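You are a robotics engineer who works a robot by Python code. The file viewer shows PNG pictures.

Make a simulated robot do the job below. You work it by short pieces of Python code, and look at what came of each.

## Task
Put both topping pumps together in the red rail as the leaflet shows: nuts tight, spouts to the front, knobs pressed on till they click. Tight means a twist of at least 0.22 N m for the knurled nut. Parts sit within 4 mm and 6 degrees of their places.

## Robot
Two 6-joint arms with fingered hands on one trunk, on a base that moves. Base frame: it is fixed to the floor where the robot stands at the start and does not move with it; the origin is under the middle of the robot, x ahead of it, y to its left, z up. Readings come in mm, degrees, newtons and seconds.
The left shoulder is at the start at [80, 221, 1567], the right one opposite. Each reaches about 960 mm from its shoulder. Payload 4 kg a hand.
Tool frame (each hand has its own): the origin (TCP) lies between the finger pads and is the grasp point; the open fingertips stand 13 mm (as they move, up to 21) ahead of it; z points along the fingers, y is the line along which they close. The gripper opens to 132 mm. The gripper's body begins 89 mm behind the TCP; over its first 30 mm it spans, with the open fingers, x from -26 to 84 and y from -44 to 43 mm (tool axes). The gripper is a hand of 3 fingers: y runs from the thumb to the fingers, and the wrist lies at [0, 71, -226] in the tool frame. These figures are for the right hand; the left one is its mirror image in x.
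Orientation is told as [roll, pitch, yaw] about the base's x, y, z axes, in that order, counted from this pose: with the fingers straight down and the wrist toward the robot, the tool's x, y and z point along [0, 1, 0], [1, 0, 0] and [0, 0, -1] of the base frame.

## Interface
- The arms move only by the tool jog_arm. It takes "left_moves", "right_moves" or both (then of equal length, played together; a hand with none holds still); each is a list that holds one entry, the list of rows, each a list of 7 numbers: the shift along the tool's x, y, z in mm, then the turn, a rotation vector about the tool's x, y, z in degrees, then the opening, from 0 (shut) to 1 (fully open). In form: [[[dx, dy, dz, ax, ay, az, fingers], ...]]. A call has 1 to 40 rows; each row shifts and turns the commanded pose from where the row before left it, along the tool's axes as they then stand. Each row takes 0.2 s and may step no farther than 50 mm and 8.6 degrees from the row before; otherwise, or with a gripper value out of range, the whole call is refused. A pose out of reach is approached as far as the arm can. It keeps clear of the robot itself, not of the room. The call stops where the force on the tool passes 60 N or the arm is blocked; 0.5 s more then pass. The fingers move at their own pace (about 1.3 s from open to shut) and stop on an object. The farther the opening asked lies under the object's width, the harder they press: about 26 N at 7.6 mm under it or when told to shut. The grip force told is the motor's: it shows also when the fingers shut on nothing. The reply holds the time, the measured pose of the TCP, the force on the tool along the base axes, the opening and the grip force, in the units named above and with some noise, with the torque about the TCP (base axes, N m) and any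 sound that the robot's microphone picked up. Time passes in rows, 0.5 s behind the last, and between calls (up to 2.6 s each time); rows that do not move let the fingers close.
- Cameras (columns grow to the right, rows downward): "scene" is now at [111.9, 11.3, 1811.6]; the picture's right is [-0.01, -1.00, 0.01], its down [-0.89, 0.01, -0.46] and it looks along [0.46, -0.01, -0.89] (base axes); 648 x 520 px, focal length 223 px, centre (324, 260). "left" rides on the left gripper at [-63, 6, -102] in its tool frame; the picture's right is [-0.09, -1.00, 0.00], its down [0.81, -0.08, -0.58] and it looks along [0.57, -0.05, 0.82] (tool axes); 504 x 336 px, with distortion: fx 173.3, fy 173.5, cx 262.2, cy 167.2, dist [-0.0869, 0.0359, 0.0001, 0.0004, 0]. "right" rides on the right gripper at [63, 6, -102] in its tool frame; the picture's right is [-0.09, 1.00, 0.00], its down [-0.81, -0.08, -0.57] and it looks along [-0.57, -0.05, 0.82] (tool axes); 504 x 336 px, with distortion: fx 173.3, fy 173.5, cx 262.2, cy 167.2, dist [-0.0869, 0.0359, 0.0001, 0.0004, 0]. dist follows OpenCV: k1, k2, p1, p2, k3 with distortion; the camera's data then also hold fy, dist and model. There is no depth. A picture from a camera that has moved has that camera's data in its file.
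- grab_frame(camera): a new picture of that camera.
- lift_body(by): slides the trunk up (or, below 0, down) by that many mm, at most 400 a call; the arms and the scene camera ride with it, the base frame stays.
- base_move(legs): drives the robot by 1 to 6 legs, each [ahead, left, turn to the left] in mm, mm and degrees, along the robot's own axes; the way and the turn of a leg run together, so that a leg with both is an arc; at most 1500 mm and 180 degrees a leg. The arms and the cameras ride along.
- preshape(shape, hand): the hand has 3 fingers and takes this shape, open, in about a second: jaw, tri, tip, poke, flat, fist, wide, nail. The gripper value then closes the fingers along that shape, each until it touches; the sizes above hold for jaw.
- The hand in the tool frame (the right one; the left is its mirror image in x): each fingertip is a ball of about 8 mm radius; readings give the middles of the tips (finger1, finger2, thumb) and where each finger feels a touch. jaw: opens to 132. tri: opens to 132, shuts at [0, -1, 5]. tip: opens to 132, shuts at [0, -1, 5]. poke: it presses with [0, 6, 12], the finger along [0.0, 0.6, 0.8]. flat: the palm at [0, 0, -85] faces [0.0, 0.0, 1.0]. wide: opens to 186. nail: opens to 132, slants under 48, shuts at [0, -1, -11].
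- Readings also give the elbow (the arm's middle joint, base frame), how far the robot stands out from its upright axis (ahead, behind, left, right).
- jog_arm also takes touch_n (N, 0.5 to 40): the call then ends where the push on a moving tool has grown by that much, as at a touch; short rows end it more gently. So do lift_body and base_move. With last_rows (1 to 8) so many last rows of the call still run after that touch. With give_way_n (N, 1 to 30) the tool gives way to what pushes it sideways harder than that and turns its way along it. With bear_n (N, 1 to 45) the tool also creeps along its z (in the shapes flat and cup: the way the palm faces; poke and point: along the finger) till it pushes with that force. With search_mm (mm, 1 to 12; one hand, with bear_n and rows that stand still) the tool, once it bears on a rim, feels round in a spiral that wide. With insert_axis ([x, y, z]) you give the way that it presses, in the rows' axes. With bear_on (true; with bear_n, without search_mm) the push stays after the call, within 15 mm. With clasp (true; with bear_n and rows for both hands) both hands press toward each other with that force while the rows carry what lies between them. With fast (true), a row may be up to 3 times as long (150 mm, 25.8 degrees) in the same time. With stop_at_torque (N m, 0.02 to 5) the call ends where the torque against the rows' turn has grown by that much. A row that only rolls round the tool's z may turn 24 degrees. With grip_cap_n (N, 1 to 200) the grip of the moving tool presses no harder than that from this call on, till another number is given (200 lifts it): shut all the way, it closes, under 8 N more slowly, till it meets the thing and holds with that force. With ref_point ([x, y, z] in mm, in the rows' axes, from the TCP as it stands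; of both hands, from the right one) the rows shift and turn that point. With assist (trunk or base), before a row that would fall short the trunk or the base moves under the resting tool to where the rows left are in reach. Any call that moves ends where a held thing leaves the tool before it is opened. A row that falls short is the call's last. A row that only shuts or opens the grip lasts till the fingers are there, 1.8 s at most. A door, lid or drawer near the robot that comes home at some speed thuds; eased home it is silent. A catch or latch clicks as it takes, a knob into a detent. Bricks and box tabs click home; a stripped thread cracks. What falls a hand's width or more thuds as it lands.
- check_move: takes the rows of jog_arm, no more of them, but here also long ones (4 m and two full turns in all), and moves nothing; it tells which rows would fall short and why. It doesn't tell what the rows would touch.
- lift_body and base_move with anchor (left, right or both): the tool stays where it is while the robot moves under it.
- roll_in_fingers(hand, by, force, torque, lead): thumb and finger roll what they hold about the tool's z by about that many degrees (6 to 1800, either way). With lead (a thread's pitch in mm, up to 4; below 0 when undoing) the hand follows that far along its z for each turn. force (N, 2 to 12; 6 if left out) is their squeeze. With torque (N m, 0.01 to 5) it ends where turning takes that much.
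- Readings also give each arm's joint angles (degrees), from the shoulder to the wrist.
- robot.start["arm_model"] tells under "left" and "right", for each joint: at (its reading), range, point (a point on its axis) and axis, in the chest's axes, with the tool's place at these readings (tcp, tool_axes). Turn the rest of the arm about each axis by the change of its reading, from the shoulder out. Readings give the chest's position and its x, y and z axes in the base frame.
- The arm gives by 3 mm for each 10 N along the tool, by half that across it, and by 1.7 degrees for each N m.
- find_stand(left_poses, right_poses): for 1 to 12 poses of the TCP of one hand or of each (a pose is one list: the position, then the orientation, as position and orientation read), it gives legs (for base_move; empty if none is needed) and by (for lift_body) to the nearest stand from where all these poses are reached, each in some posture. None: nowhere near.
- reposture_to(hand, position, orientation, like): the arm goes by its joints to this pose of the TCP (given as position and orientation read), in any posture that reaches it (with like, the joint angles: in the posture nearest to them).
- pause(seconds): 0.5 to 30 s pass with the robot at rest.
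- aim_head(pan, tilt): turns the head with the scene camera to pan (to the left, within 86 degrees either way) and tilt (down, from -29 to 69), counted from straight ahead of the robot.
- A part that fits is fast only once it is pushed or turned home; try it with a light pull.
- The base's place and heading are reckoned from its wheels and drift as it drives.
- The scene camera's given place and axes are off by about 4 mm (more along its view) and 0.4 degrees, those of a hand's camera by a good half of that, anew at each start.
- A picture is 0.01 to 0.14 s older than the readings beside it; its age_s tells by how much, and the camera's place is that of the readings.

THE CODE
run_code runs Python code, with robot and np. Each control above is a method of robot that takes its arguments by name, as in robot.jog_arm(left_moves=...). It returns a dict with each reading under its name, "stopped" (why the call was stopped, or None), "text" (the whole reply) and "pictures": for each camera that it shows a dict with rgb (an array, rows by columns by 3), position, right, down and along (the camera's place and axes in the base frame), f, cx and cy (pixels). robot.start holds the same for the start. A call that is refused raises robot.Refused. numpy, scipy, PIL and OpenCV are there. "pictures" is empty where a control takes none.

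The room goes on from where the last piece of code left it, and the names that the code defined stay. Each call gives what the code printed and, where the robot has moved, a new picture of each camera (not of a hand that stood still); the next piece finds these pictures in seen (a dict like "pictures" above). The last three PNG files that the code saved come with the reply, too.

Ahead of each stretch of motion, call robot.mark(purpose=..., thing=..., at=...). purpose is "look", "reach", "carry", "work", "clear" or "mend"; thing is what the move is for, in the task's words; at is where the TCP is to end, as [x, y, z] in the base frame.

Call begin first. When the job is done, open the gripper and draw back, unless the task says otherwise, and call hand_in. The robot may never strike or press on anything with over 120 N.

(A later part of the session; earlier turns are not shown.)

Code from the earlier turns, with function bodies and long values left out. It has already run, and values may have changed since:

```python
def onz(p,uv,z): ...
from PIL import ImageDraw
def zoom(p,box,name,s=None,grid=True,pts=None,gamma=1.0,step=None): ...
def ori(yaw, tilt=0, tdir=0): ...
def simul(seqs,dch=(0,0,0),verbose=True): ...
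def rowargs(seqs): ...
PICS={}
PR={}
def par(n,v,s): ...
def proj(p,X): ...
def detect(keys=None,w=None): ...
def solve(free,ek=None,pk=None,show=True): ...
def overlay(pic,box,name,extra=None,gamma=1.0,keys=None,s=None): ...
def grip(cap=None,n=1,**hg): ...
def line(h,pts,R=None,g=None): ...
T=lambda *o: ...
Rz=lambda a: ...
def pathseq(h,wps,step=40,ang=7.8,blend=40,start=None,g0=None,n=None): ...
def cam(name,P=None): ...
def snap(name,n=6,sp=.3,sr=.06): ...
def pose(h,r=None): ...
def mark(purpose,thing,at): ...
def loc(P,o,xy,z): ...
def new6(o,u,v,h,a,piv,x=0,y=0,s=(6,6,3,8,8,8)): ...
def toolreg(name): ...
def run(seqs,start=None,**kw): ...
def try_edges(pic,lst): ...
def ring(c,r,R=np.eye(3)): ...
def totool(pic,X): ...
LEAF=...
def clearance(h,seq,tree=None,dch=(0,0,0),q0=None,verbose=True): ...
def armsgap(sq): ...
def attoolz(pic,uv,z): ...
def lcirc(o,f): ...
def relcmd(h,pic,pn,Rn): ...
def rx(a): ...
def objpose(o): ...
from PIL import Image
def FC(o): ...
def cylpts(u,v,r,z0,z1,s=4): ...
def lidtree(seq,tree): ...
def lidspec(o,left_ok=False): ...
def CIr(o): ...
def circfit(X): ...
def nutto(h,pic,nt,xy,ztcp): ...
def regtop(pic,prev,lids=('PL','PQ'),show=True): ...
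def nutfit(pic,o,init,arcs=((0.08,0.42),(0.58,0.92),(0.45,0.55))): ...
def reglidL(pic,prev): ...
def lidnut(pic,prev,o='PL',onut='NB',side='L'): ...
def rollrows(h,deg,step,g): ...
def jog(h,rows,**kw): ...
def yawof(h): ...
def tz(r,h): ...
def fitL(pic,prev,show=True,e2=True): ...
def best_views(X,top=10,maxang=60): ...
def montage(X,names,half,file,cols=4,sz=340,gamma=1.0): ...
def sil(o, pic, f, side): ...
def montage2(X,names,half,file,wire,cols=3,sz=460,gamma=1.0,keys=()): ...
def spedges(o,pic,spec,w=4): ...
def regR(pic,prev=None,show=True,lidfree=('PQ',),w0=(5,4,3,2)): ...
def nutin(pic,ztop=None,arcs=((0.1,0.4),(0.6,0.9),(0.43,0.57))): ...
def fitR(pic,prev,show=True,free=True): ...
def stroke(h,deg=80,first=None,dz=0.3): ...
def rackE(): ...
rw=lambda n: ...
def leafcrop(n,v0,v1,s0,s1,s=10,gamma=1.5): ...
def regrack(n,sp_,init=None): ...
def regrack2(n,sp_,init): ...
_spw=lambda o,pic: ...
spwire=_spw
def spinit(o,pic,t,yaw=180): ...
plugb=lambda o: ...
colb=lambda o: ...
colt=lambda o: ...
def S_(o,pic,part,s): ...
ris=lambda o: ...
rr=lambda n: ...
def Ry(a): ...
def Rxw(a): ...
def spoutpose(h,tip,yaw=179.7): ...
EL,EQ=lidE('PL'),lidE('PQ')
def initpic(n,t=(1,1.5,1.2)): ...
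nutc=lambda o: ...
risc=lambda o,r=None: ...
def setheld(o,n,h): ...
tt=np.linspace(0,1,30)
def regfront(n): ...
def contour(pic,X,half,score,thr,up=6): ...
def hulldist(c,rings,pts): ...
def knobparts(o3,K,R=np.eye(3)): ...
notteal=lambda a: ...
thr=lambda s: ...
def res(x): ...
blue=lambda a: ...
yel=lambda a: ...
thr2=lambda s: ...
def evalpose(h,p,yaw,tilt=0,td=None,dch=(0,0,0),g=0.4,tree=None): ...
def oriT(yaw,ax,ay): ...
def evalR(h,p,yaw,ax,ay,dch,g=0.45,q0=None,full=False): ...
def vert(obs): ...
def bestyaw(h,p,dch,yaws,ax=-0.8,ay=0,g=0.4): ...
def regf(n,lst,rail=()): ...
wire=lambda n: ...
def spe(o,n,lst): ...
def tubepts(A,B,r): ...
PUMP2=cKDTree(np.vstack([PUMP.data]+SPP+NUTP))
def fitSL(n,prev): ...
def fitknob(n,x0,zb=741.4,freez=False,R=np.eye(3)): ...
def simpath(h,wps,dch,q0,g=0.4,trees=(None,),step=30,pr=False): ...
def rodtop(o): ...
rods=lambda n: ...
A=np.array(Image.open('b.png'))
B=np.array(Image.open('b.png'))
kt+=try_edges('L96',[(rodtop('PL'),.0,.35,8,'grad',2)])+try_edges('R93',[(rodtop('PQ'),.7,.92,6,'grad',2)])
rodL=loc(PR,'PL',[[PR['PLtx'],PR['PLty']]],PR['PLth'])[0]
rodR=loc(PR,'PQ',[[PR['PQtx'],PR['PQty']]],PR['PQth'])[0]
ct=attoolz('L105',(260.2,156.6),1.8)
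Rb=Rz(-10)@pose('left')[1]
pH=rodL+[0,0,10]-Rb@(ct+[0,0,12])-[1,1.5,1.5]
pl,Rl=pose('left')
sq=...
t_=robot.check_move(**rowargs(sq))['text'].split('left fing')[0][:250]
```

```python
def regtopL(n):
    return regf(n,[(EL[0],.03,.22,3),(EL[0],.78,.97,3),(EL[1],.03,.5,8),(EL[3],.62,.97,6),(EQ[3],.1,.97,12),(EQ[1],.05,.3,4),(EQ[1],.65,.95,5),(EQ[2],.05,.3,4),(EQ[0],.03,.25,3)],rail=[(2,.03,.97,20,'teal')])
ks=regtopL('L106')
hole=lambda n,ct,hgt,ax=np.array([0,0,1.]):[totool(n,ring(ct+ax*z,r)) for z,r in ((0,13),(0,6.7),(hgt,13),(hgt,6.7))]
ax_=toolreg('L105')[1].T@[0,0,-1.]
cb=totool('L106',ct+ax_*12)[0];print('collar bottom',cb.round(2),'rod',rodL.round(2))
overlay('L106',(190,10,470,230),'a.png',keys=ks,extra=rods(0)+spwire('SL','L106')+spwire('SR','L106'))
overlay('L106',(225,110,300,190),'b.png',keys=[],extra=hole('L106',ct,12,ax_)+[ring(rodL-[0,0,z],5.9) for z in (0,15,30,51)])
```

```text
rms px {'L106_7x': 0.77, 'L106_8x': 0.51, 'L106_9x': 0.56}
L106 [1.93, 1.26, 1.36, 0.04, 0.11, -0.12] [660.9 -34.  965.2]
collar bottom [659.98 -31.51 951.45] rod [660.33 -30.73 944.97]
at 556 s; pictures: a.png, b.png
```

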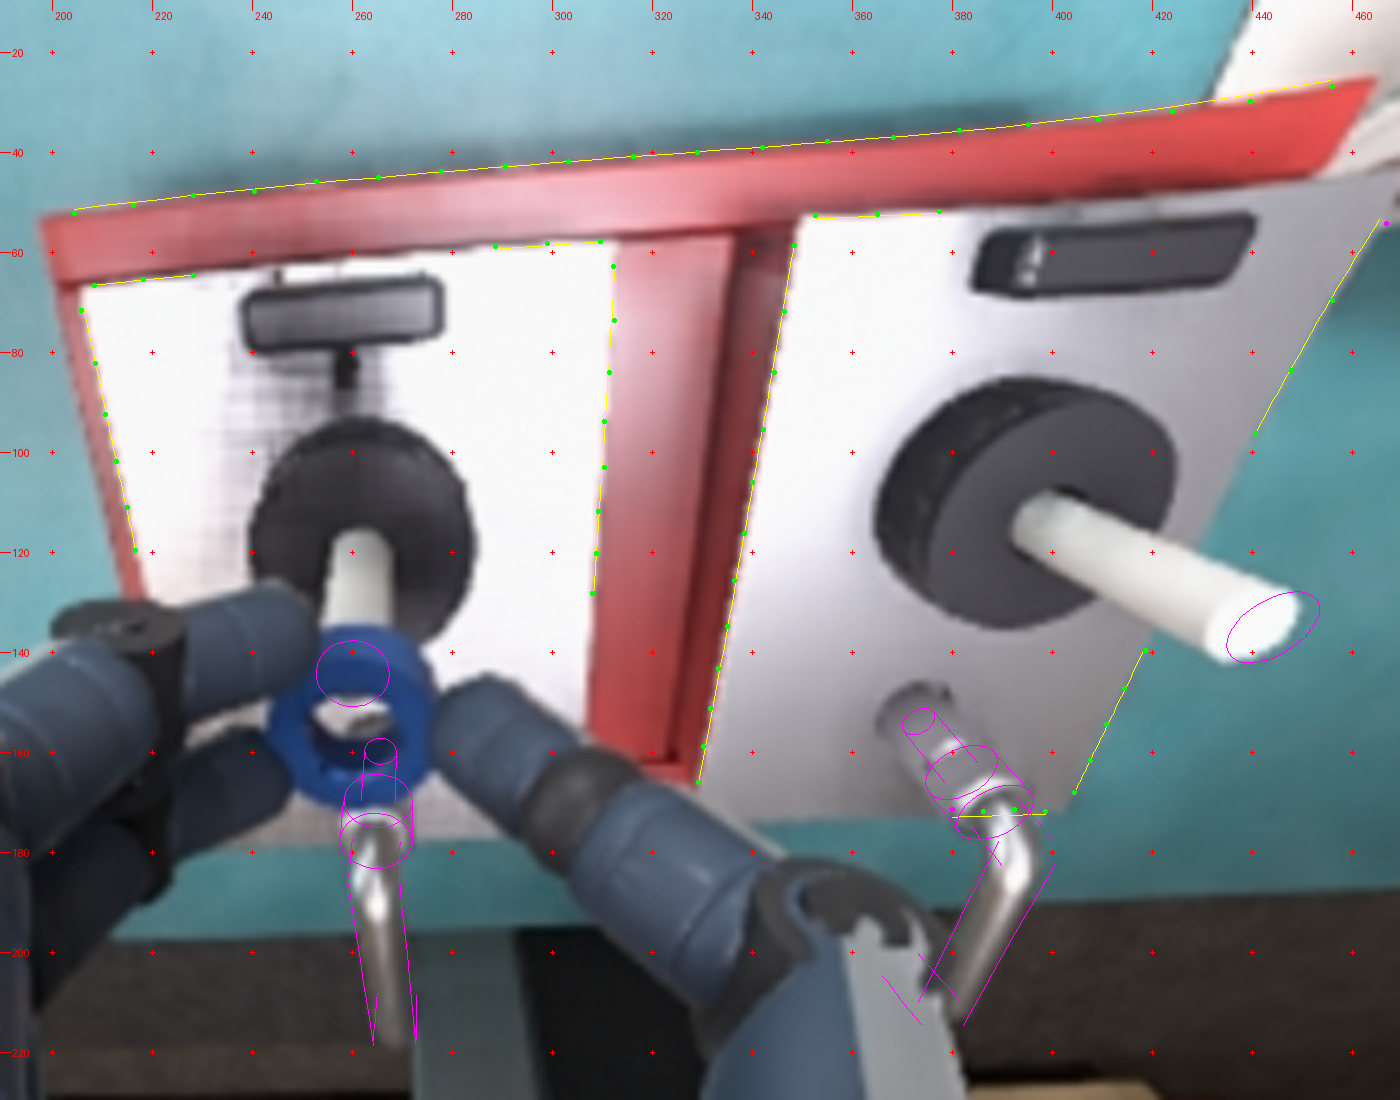

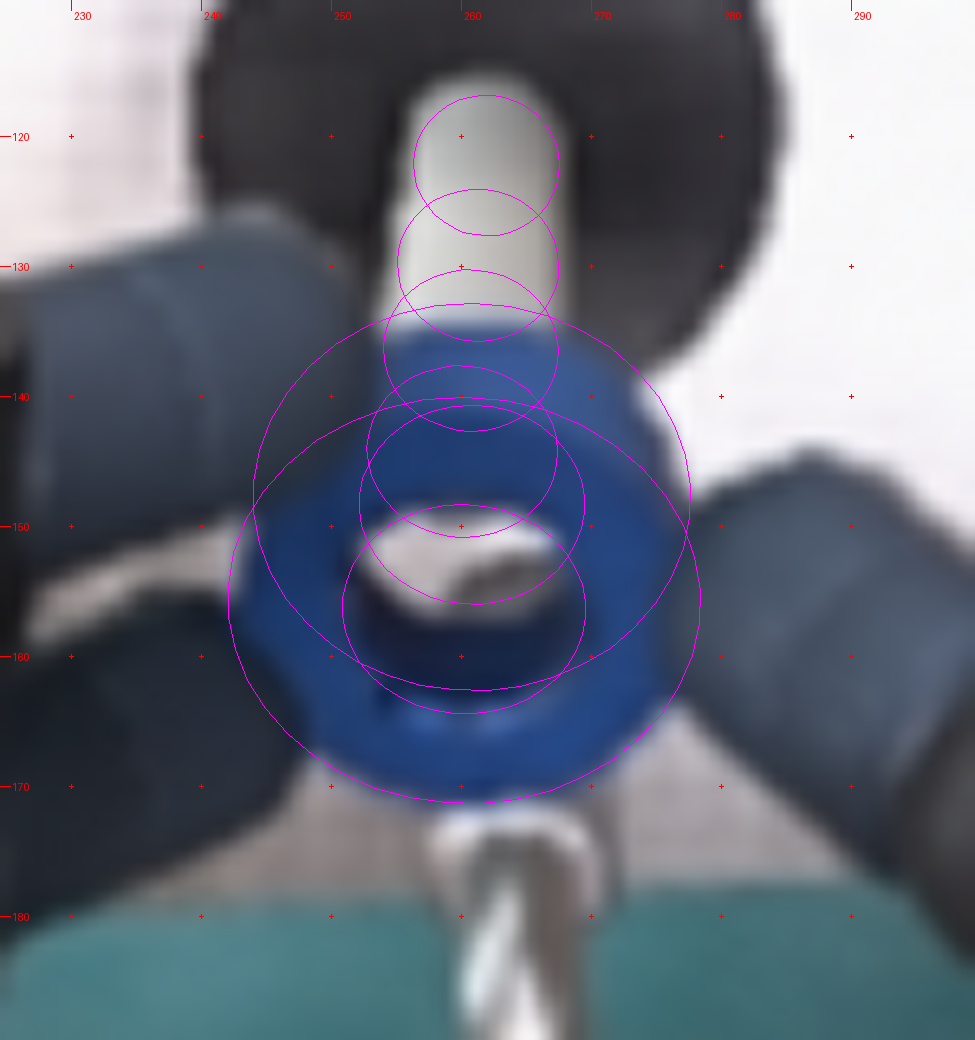

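```python
p,R=pose('left');pA=p+[0.8,0.8,-3]
r=run(line('left',[(pA,3),(pA-[0,0,12],2),(pA-[0,0,48],5),(pA-[0,0,60],2.5)]),touch_n=2.5)
snap('L107');zoom(PICS['L107'],(190,60,340,230),'a.png')
```

```text
left p [661.  -34.7 908. ] rpy [-0.  -1.3 80. ] F [-1.5  0.1  0.8] T [-0.02 -0.   -0.02] w 19.3 gf 7.7 q [-12, -32, 0, 127, 39, -93, 95] touch [[-6.8, 12.1, 5.0], [9.7, 13.3, 4.3], [-0.4, -11.0, 4.7]]
t 560.2 stopped stopped in row 21 (left hand): the force on the tool changed by as much as was asked; the commanded pose now lies on the row's line, as far along as the tool got chest z 1479.5
at 560 s; pictures: scene, left, a.png
```

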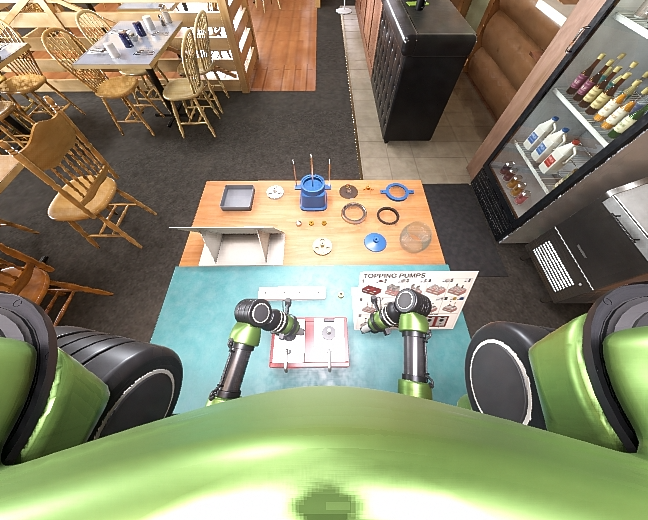

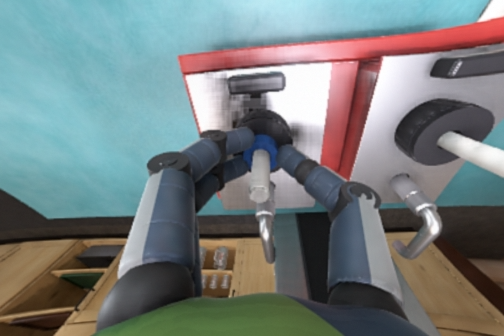

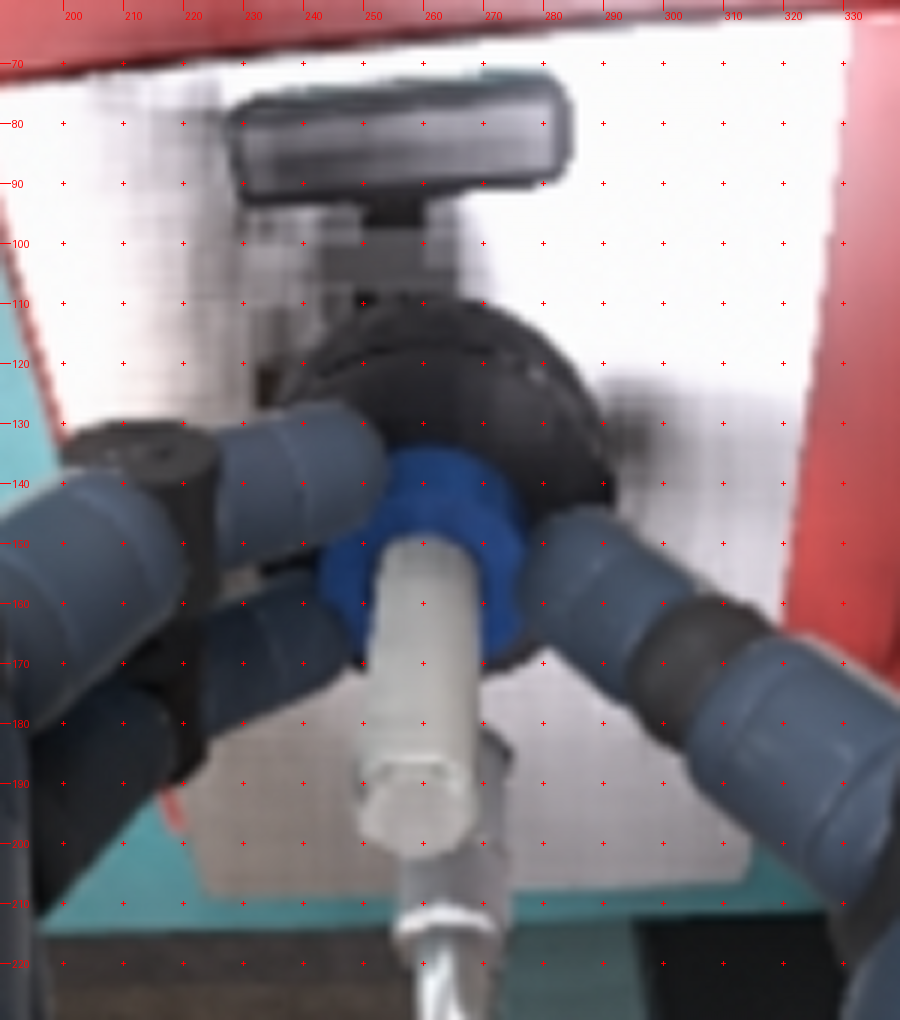

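```python
print(LEAF.min(0),LEAF.max(0))
c=cam('L103');print(onz(c,(377.5,148),744).round(1),onz(c,(419.5,158.5),744).round(1))
c=cam('R89');print(onz(c,(409.5,72),744).round(1),onz(c,(383,151),744).round(1),onz(c,(497,72.5),744).round(1))
c=cam('R103');print(onz(c,(220,80.5),742).round(1))
c=cam('S103');print(T(('S103',(360,272.3)),('S102',(361.3,238.5))))
def ptsover(n,X,file,box=(0,0,504,336),s=3):
    zoom(PICS[n],box,file,s=s);im=Image.open(file);d=ImageDraw.Draw(im);c=cam(n);X=X[(X-c['position'])@c['along']>0.45*np.linalg.norm(X-c['position'],axis=1)]
    for u,v in proj(c,X): x,y=(u-box[0]+.5)*s,(v-box[1]+.5)*s;d.point([(x,y),(x+1,y),(x,y+1)],fill=(255,0,255))
    im.save(file)
ptsover('L103',LEAF,'a.png',(300,100,504,336),5);ptsover('S103',LEAF,'b.png',(330,255,490,345),8);ptsover('R89',LEAF,'c.png',(320,30,504,336),4)
for y in (0,20,40,60,75,90,110,130,150):
    o=[evalR('left',(848.4,-235.5,z),y,-1,0,(0,0,0),g=0.3,full=True) for z in (760,800,840,880,920,960)]
    print(y,[int(x[0]) for x in o],[int(x[2]) for x in o],o[0][4])
```

```text
[ 700. -710.  742.] [ 882. -278. 1008.]
[ 886.1 -284.2  744. ] [ 874.4 -367.2  744. ]
[ 887.1 -284.5  744. ] [ 794.2 -285.7  744. ] [ 875.8 -368.1  744. ]
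[ 692. -284.  742.]
(array([ 838.87, -284.85, 1008.95]), [0.7565435154694184, 0.7565435154694811])
0 [21, 9, 1, -5, -12, -17] [17, 5, -1, -13, -3, 33] [ 846. -236.  907.   44.]
20 [24, 14, 7, 1, -3, -9] [17, 4, -1, -1, 6, 20] [ 846. -236.  907.   44.]
40 [30, 23, 17, 11, 6, 1] [16, 4, -2, -6, 0, 8] [ 820. -259.  767.   12.]
60 [40, 33, 27, 22, 17, 12] [11, 3, -3, -2, -8, -4] [ 835. -259.  755.    9.]
75 [48, 42, 36, 31, 26, 20] [9, 4, -3, -5, -9, -7] [ 841. -262.  755.    9.]
90 [57, 51, 45, 40, 34, 29] [8, 4, -3, -6, -6, -8] [ 848. -263.  755.    9.]
110 [43, 38, 34, 31, 28, 26] [10, 4, -3, -4, 5, 4] [ 858. -262.  755.    9.]
130 [11, 9, 7, 6, 5, 4] [13, 5, -2, 0, 9, 18] [ 872. -264.  767.   12.]
150 [9, 7, 5, 4, 3, 2] [12, 6, -1, 1, 15, 32] [ 834. -227.  929.   44.]
at 560 s; pictures: a.png, b.png, c.png
```

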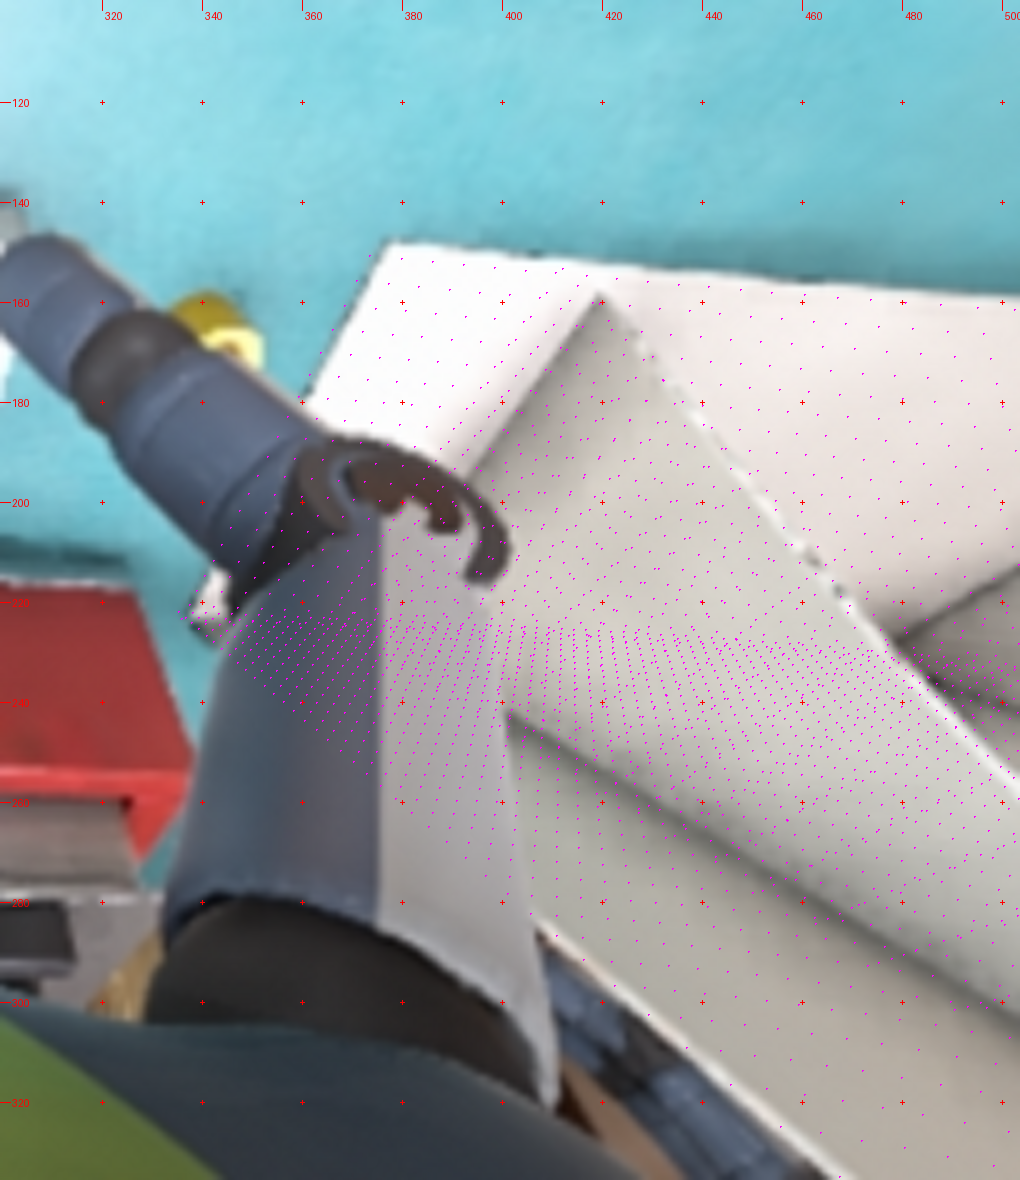

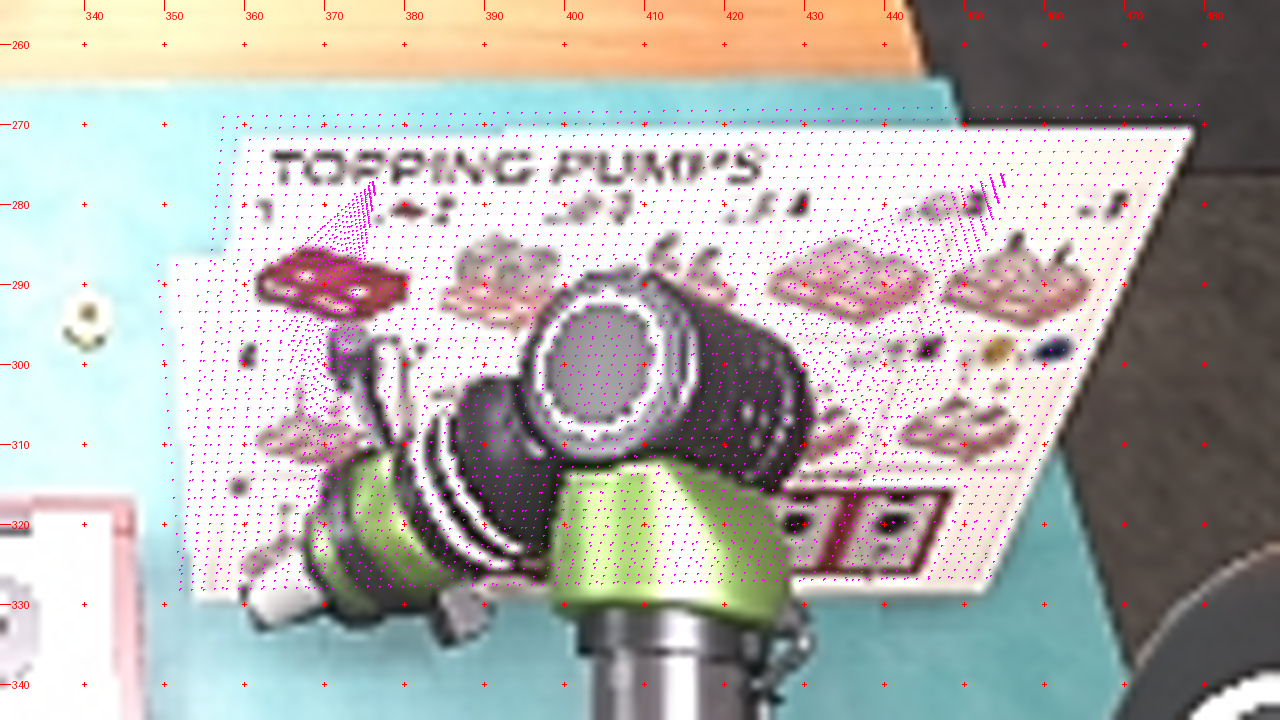

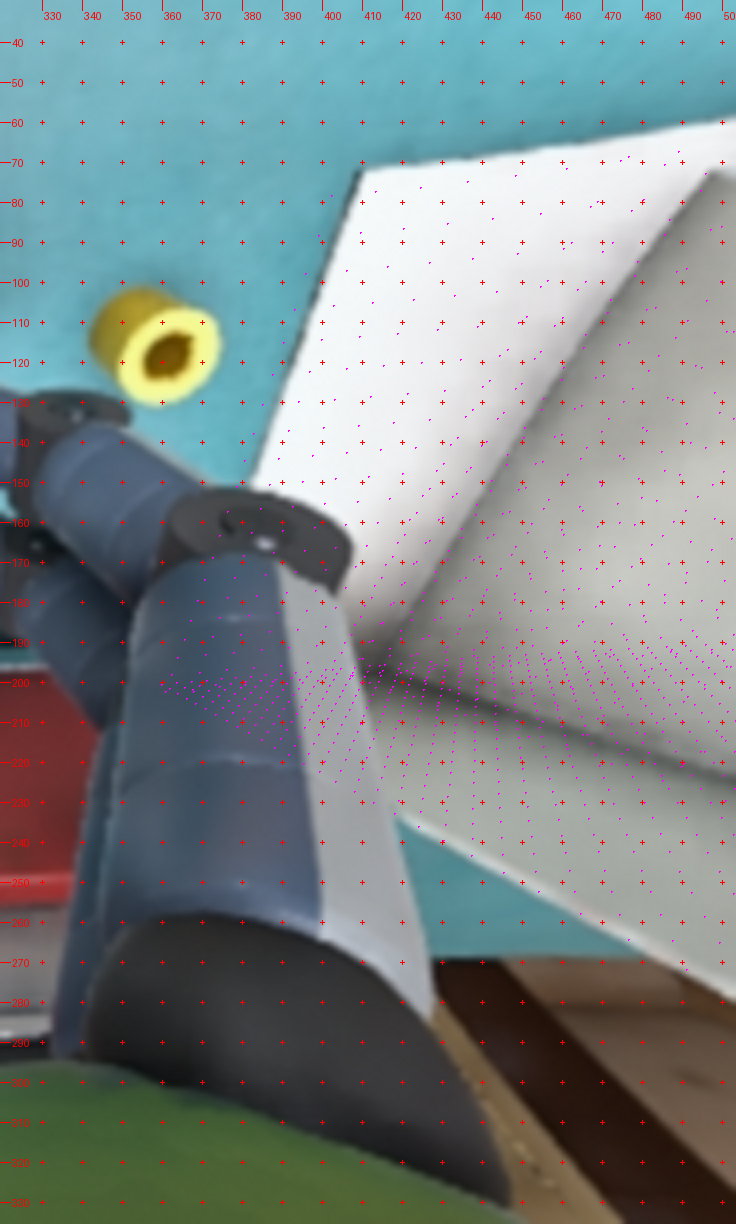

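```python
pl,Rl=pose('left');Ry_=ori(80)@rx(-1)
sL=[(pl,Rl,0.3)]+pathseq('left',[(pl+[0,0,68],None,0.3),((730,-70,975),None,0.3),((835,-170,870),Ry_,0.3),((848,-215,810),Ry_,0.3),((848.3,-237.5,790),Ry_,0.3)],step=28,blend=22,g0=0.3)
sq={'left':sL};simul(sq);print(armsgap(sq));c1=clearance('left',sL);c2=clearance('left',sL[4:],PUMP2)
print([s[0].round().tolist() for s in sL[:7]])
t_=robot.check_move(**rowargs(sq))['text'].split('left fing')[0][:250];print(t_)
if 'every row' in t_ and c1[0]>4 and c2[0]>10:
    mark('reach','yellow collar',(848.3,-237.5,760))
    run(sq)
    snap('L108');initpic('L108',(0,0,0));overlay('L108',(150,40,420,230),'a.png',keys=[],extra=rw(0)+[ring((848.4,-235.5,z),r) for z,r in((763.4,13),(763.4,6.7),(741.4,13))])
```

```text
left rows 18 min margin 10.3 at 4 [-12, -23, 0, 133, 41, -105, 105] max err 0.0 end [-32, 11, 0, 68, 40, -68, 100]
85.4
left leaflet clearance (5.4, [848.0, -240.0, 937.0], np.float64(44.0)) at row 17 margin 10.3
left leaflet clearance (24.2, [686.0, -22.0, 971.0], np.float64(9.0)) at row 0 margin 10.3
[[661.0, -35.0, 908.0], [661.0, -35.0, 924.0], [661.0, -35.0, 951.0], [670.0, -39.0, 974.0], [693.0, -51.0, 976.0], [717.0, -64.0, 975.0], [738.0, -78.0, 967.0]]
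every row is in reach

left p [ 848.  -235.6  789.2] rpy [ 0.1 -1.  80. ] F [ 0.8  0.2 -0.1] T [ 0.03 -0.02 -0.03] w 40.4 gf 0.0 q [-34, 10, 0, 70, 39, -67, 102] touch None
t 565.1 stopped None chest z 1479.1
at 565 s; pictures: scene, left, a.png
```

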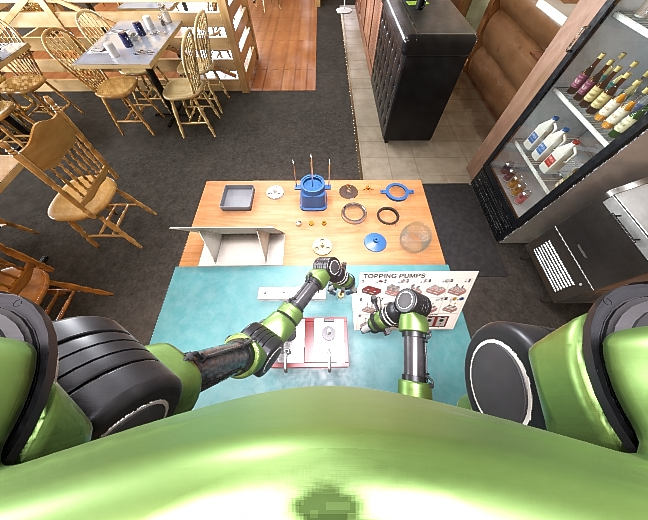

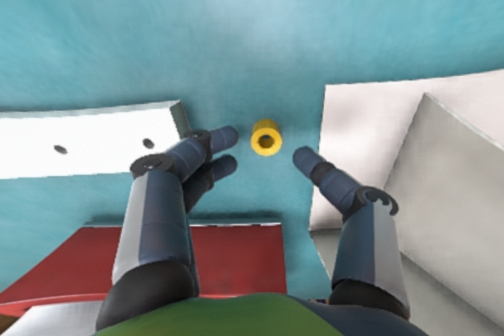

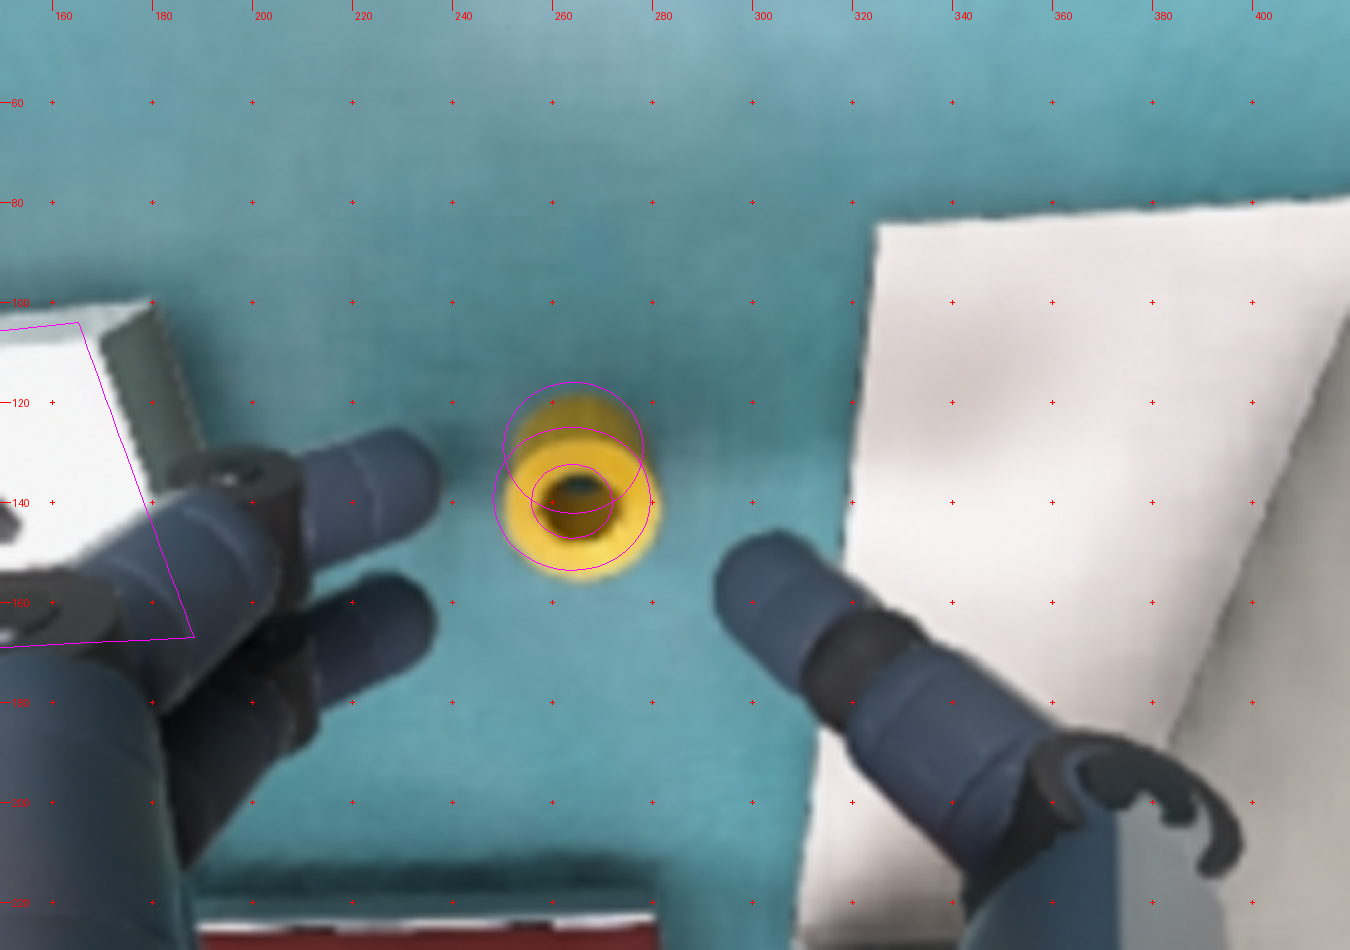

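```python
yl=onz(cam('L108'),(265.9,141.7),763.4);print(yl.round(1))
Rg=ori(80)@rx(-1.0);pg=np.r_[yl[:2],754.5]-Rg@np.array([1.3,2.1,5.2])
pgL,RgL=relcmd('left','L108',pg,Rg);print(pgL.round(1))
sq={'left':pathseq('left',[(pgL+[0,0,18],RgL,0.3),(pgL,RgL,0.3)],step=9,blend=8)};clearance('left',sq['left'])
run(sq)
snap('L109');initpic('L109',(0,0,0));zoom(PICS['L109'],(215,110,315,200),'a.png')
grip(cap=8,left=0.0)
snap('L110');initpic('L110',(0,0,0));zoom(PICS['L110'],(215,110,315,200),'b.png')
```

```text
[ 846.7 -237.   763.4]
[ 847.6 -239.4  759.7]
left leaflet clearance (5.0, [843.0, -267.0, 754.0], np.float64(9.0)) at row 4 margin 29.1
left p [ 846.6 -241.4  759.1] rpy [ 0.  -0.7 80.1] F [-0.4  0.  -0.2] T [ 0.01 -0.    0.01] w 40.4 gf 0.1 q [-34, 12, 0, 61, 41, -62, 98] touch None
t 566.4 stopped None chest z 1479.1
left p [ 846.6 -241.2  759.3] rpy [-0.  -0.8 80.1] F [ 0.  -0.1  0.1] T [0.04 0.01 0.  ] w 18.6 gf 6.3 q [-34, 12, 0, 62, 41, -62, 98] touch [[-6.2, 13.9, 5.3], [8.1, 14.6, 5.5], [0.6, -9.9, 4.4]]
t 568.2 stopped None chest z 1479.1
left tips [[-12.2, 16.6, 5.0], [12.2, 19.7, 5.6], [0.6, -17.6, 4.3]]
at 568 s; pictures: scene, left, a.png, b.png
```

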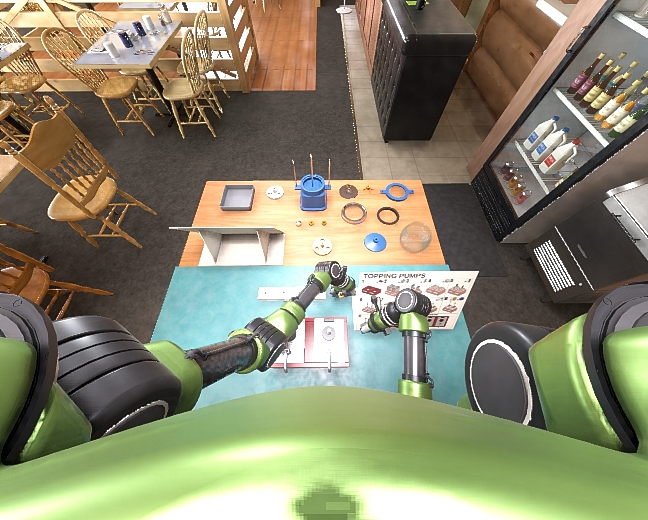

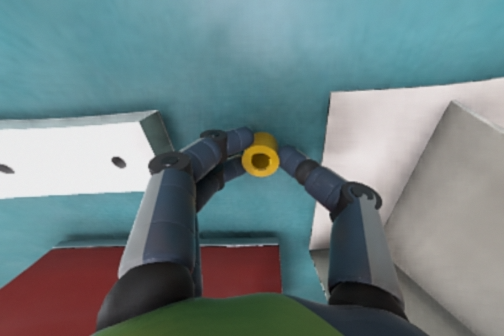

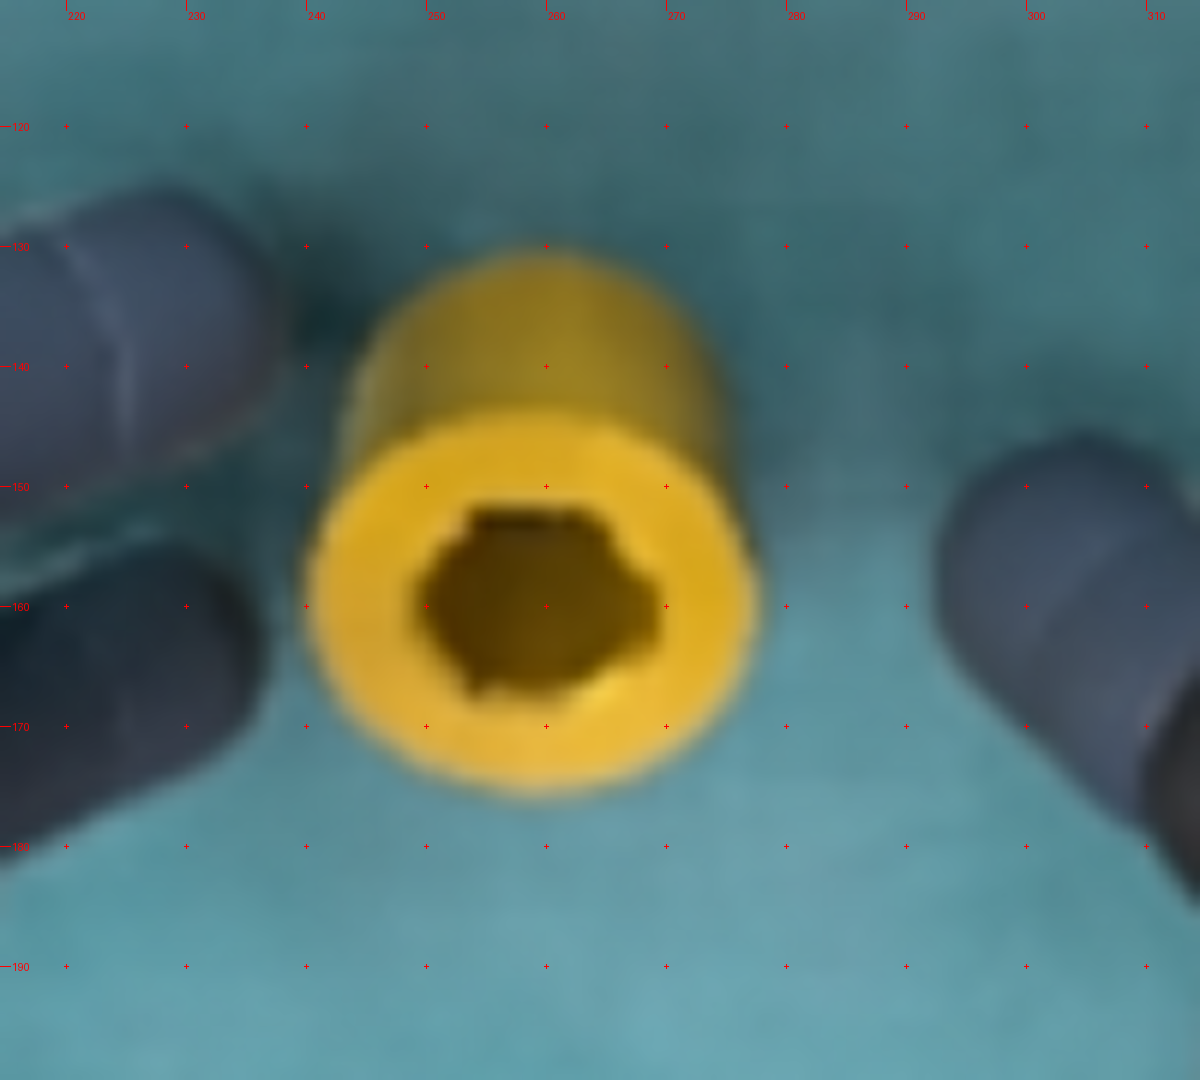

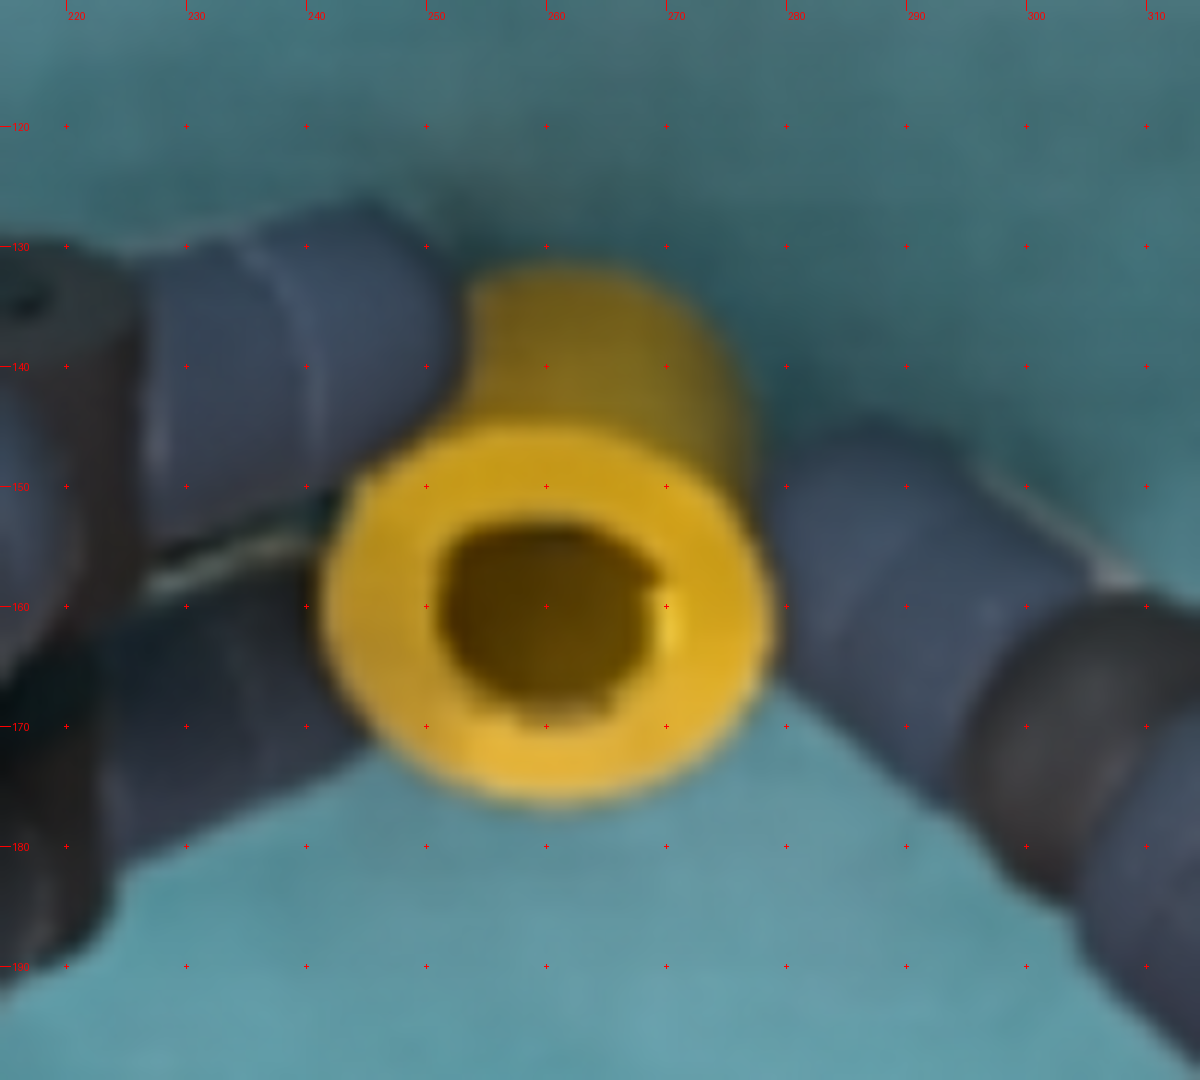

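```python
def fitcollar(n,hgt,t0,r0=12.9):
    w_=totool(n,t0)[0];new6('CL',*w_,0,0,0,0,s=(2,2,0.6,.01,3,3));par('clr',r0,.25);par('clh',hgt,.4)
    top=lcirc('CL',lambda P:(0,0,0,P['clr']));bot=lcirc('CL',lambda P:(0,0,-P['clh'],P['clr']))
    ks=try_edges(n,[(top,-.25,.05,8,'grad',2),(top,.42,.7,10,'grad',2),(top,.2,.27,2,'grad',2),(bot,-.22,.03,8,'grad',2)])
    for w in (2.5,1.5): detect(ks,w=w);solve(['CLu','CLv','CLh','CLx','CLy','clr','clh'],ks,[],show=(w==1.5))
    po,Ro=objpose('CL');pt,Rt_=toolreg(n)
    return ks,Rt_.T@(po-Ro[:,2]*PR['clh']-pt),-Rt_.T@Ro[:,2]
ks,cbt,cax=fitcollar('L110',22,(1.4,2.3,-3.7));print(cbt.round(2),cax.round(3))
overlay('L110',(225,120,300,190),'a.png',keys=ks)
rodR[2]=945
pl,Rl=pose('left');Rb=Rz(-5)@Rl
pH=rodR+[0,0,9]-Rb@cbt-[1.8,1.3,1.4];print(pH.round(1))
sq={'left':[(pl+[0,0,4],Rl,0.0)]+pathseq('left',[(pl+[0,6,30],None,0),((840,-195,850),None,0),((740,-172,978),Rb,0),(pH+[0,0,8],Rb,0),(pH,Rb,0)],step=28,blend=25)}
simul(sq);print(armsgap(sq));c1=clearance('left',sq['left'][1:]);c2=clearance('left',sq['left'],PUMP2)
t_=robot.check_move(**rowargs(sq))['text'].split('left fing')[0][:250];print(t_)
```

```text
CLu=844.94±0.37  CLv=-238.66±0.15  CLh=763.00±0.56  CLx=-0.71±0.81  CLy=0.17±0.77  clr=12.85±0.11  clh=21.92±0.38
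rms px {}
[ 2.15  1.7  18.24] [ 0.   -0.03  1.  ]
[ 660.2 -177.9  970.8]
left rows 15 min margin 17.6 at 10 [-32, -8, 0, 121, 38, -97, 117] max err 0.0 end [-42, -18, 0, 129, 35, -91, 124]
57.7
left leaflet clearance (9.8, [846.0, -240.0, 922.0], np.float64(44.0)) at row 0 margin 17.6
left leaflet clearance (11.7, [658.0, -186.0, 966.0], np.float64(9.0)) at row 14 margin 17.6
every row is in reach
at 568 s; pictures: scene, a.png
```

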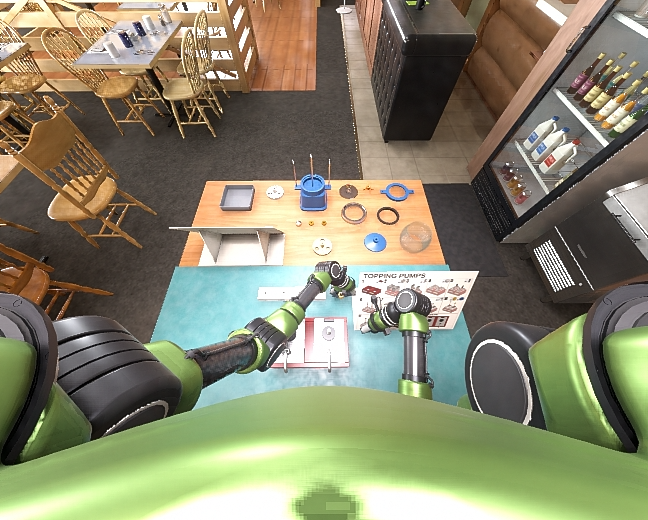

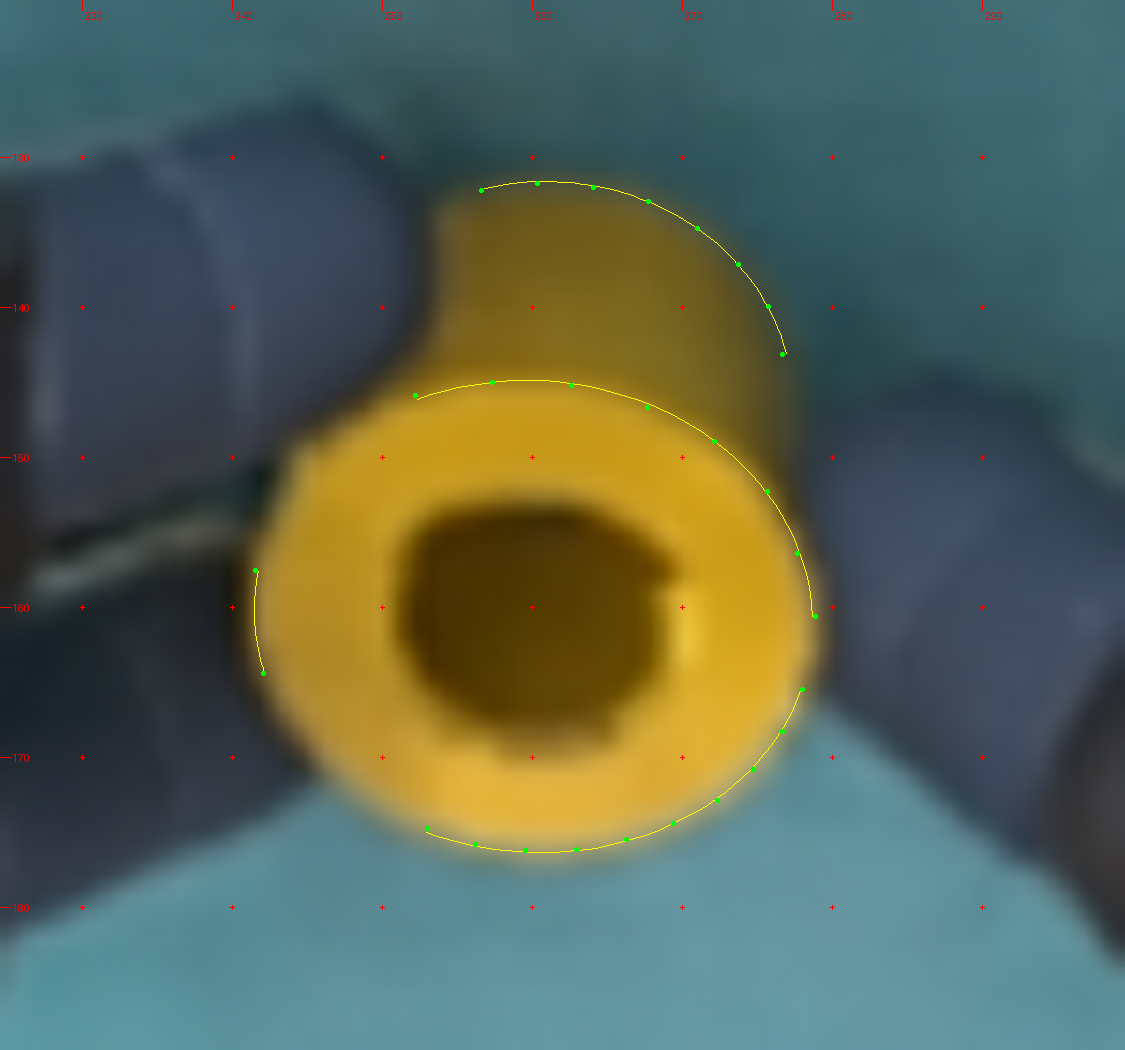

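```python
mark('carry','yellow collar',(660.4,-177,911))
run(sq)
snap('L111');snap('R111');initpic('L111',(1.8,1.3,1.4))
ks=regf('L111',[(EQ[0],.03,.22,3),(EQ[0],.78,.97,3),(EQ[1],.03,.5,8),(EQ[3],.62,.97,6),(EL[1],.03,.4,6),(EL[0],.03,.22,3),(EL[0],.78,.97,3),(EL[3],.6,.97,5)],rail=[(2,.03,.97,20,'teal')])
k2,cbt,cax=fitcollar('L111',22,cbt-cax*22)
print('bottom',totool('L111',cbt).round(2),'axis',(toolreg('L111')[1]@cax).round(3),'rod',rodR.round(2))
overlay('L111',(50,10,350,230),'a.png',keys=ks,extra=[ring(rodL,5.9),ring((660.5,-30.3,904.5),12.9)]+spwire('SL','L111')+spwire('SR','L111'))
overlay('L111',(225,105,300,185),'b.png',keys=k2,extra=[ring(rodR-[0,0,z],5.9) for z in (0,15,30,52)])
```

```text
left p [ 661.5 -178.3  971.9] rpy [-0.1 -0.8 75.2] F [ 0.8 -0.8 -0.4] T [-0.02 -0.    0.01] w 18.7 gf 7.8 q [-46, -18, 0, 129, 33, -88, 126] touch [[-6.8, 12.1, 5.2], [8.1, 13.7, 5.0], [1.1, -10.2, 4.3]]
t 571.7 stopped None chest z 1479.3

rms px {'L111_0x': 0.62}
L111 [1.0, 1.41, 1.07, 0.17, -0.12, 0.01] [ 662.8 -176.7  972.8]
CLu=661.31±0.37  CLv=-174.34±0.16  CLh=976.46±0.56  CLx=-1.16±0.84  CLy=0.24±0.82  clr=12.78±0.11  clh=21.99±0.38
rms px {}
bottom [[ 661.22 -174.79  954.47]] axis [-0.   -0.02 -1.  ] rod [ 660.41 -174.13  945.  ]
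at 572 s; pictures: scene, left, a.png, b.png
```

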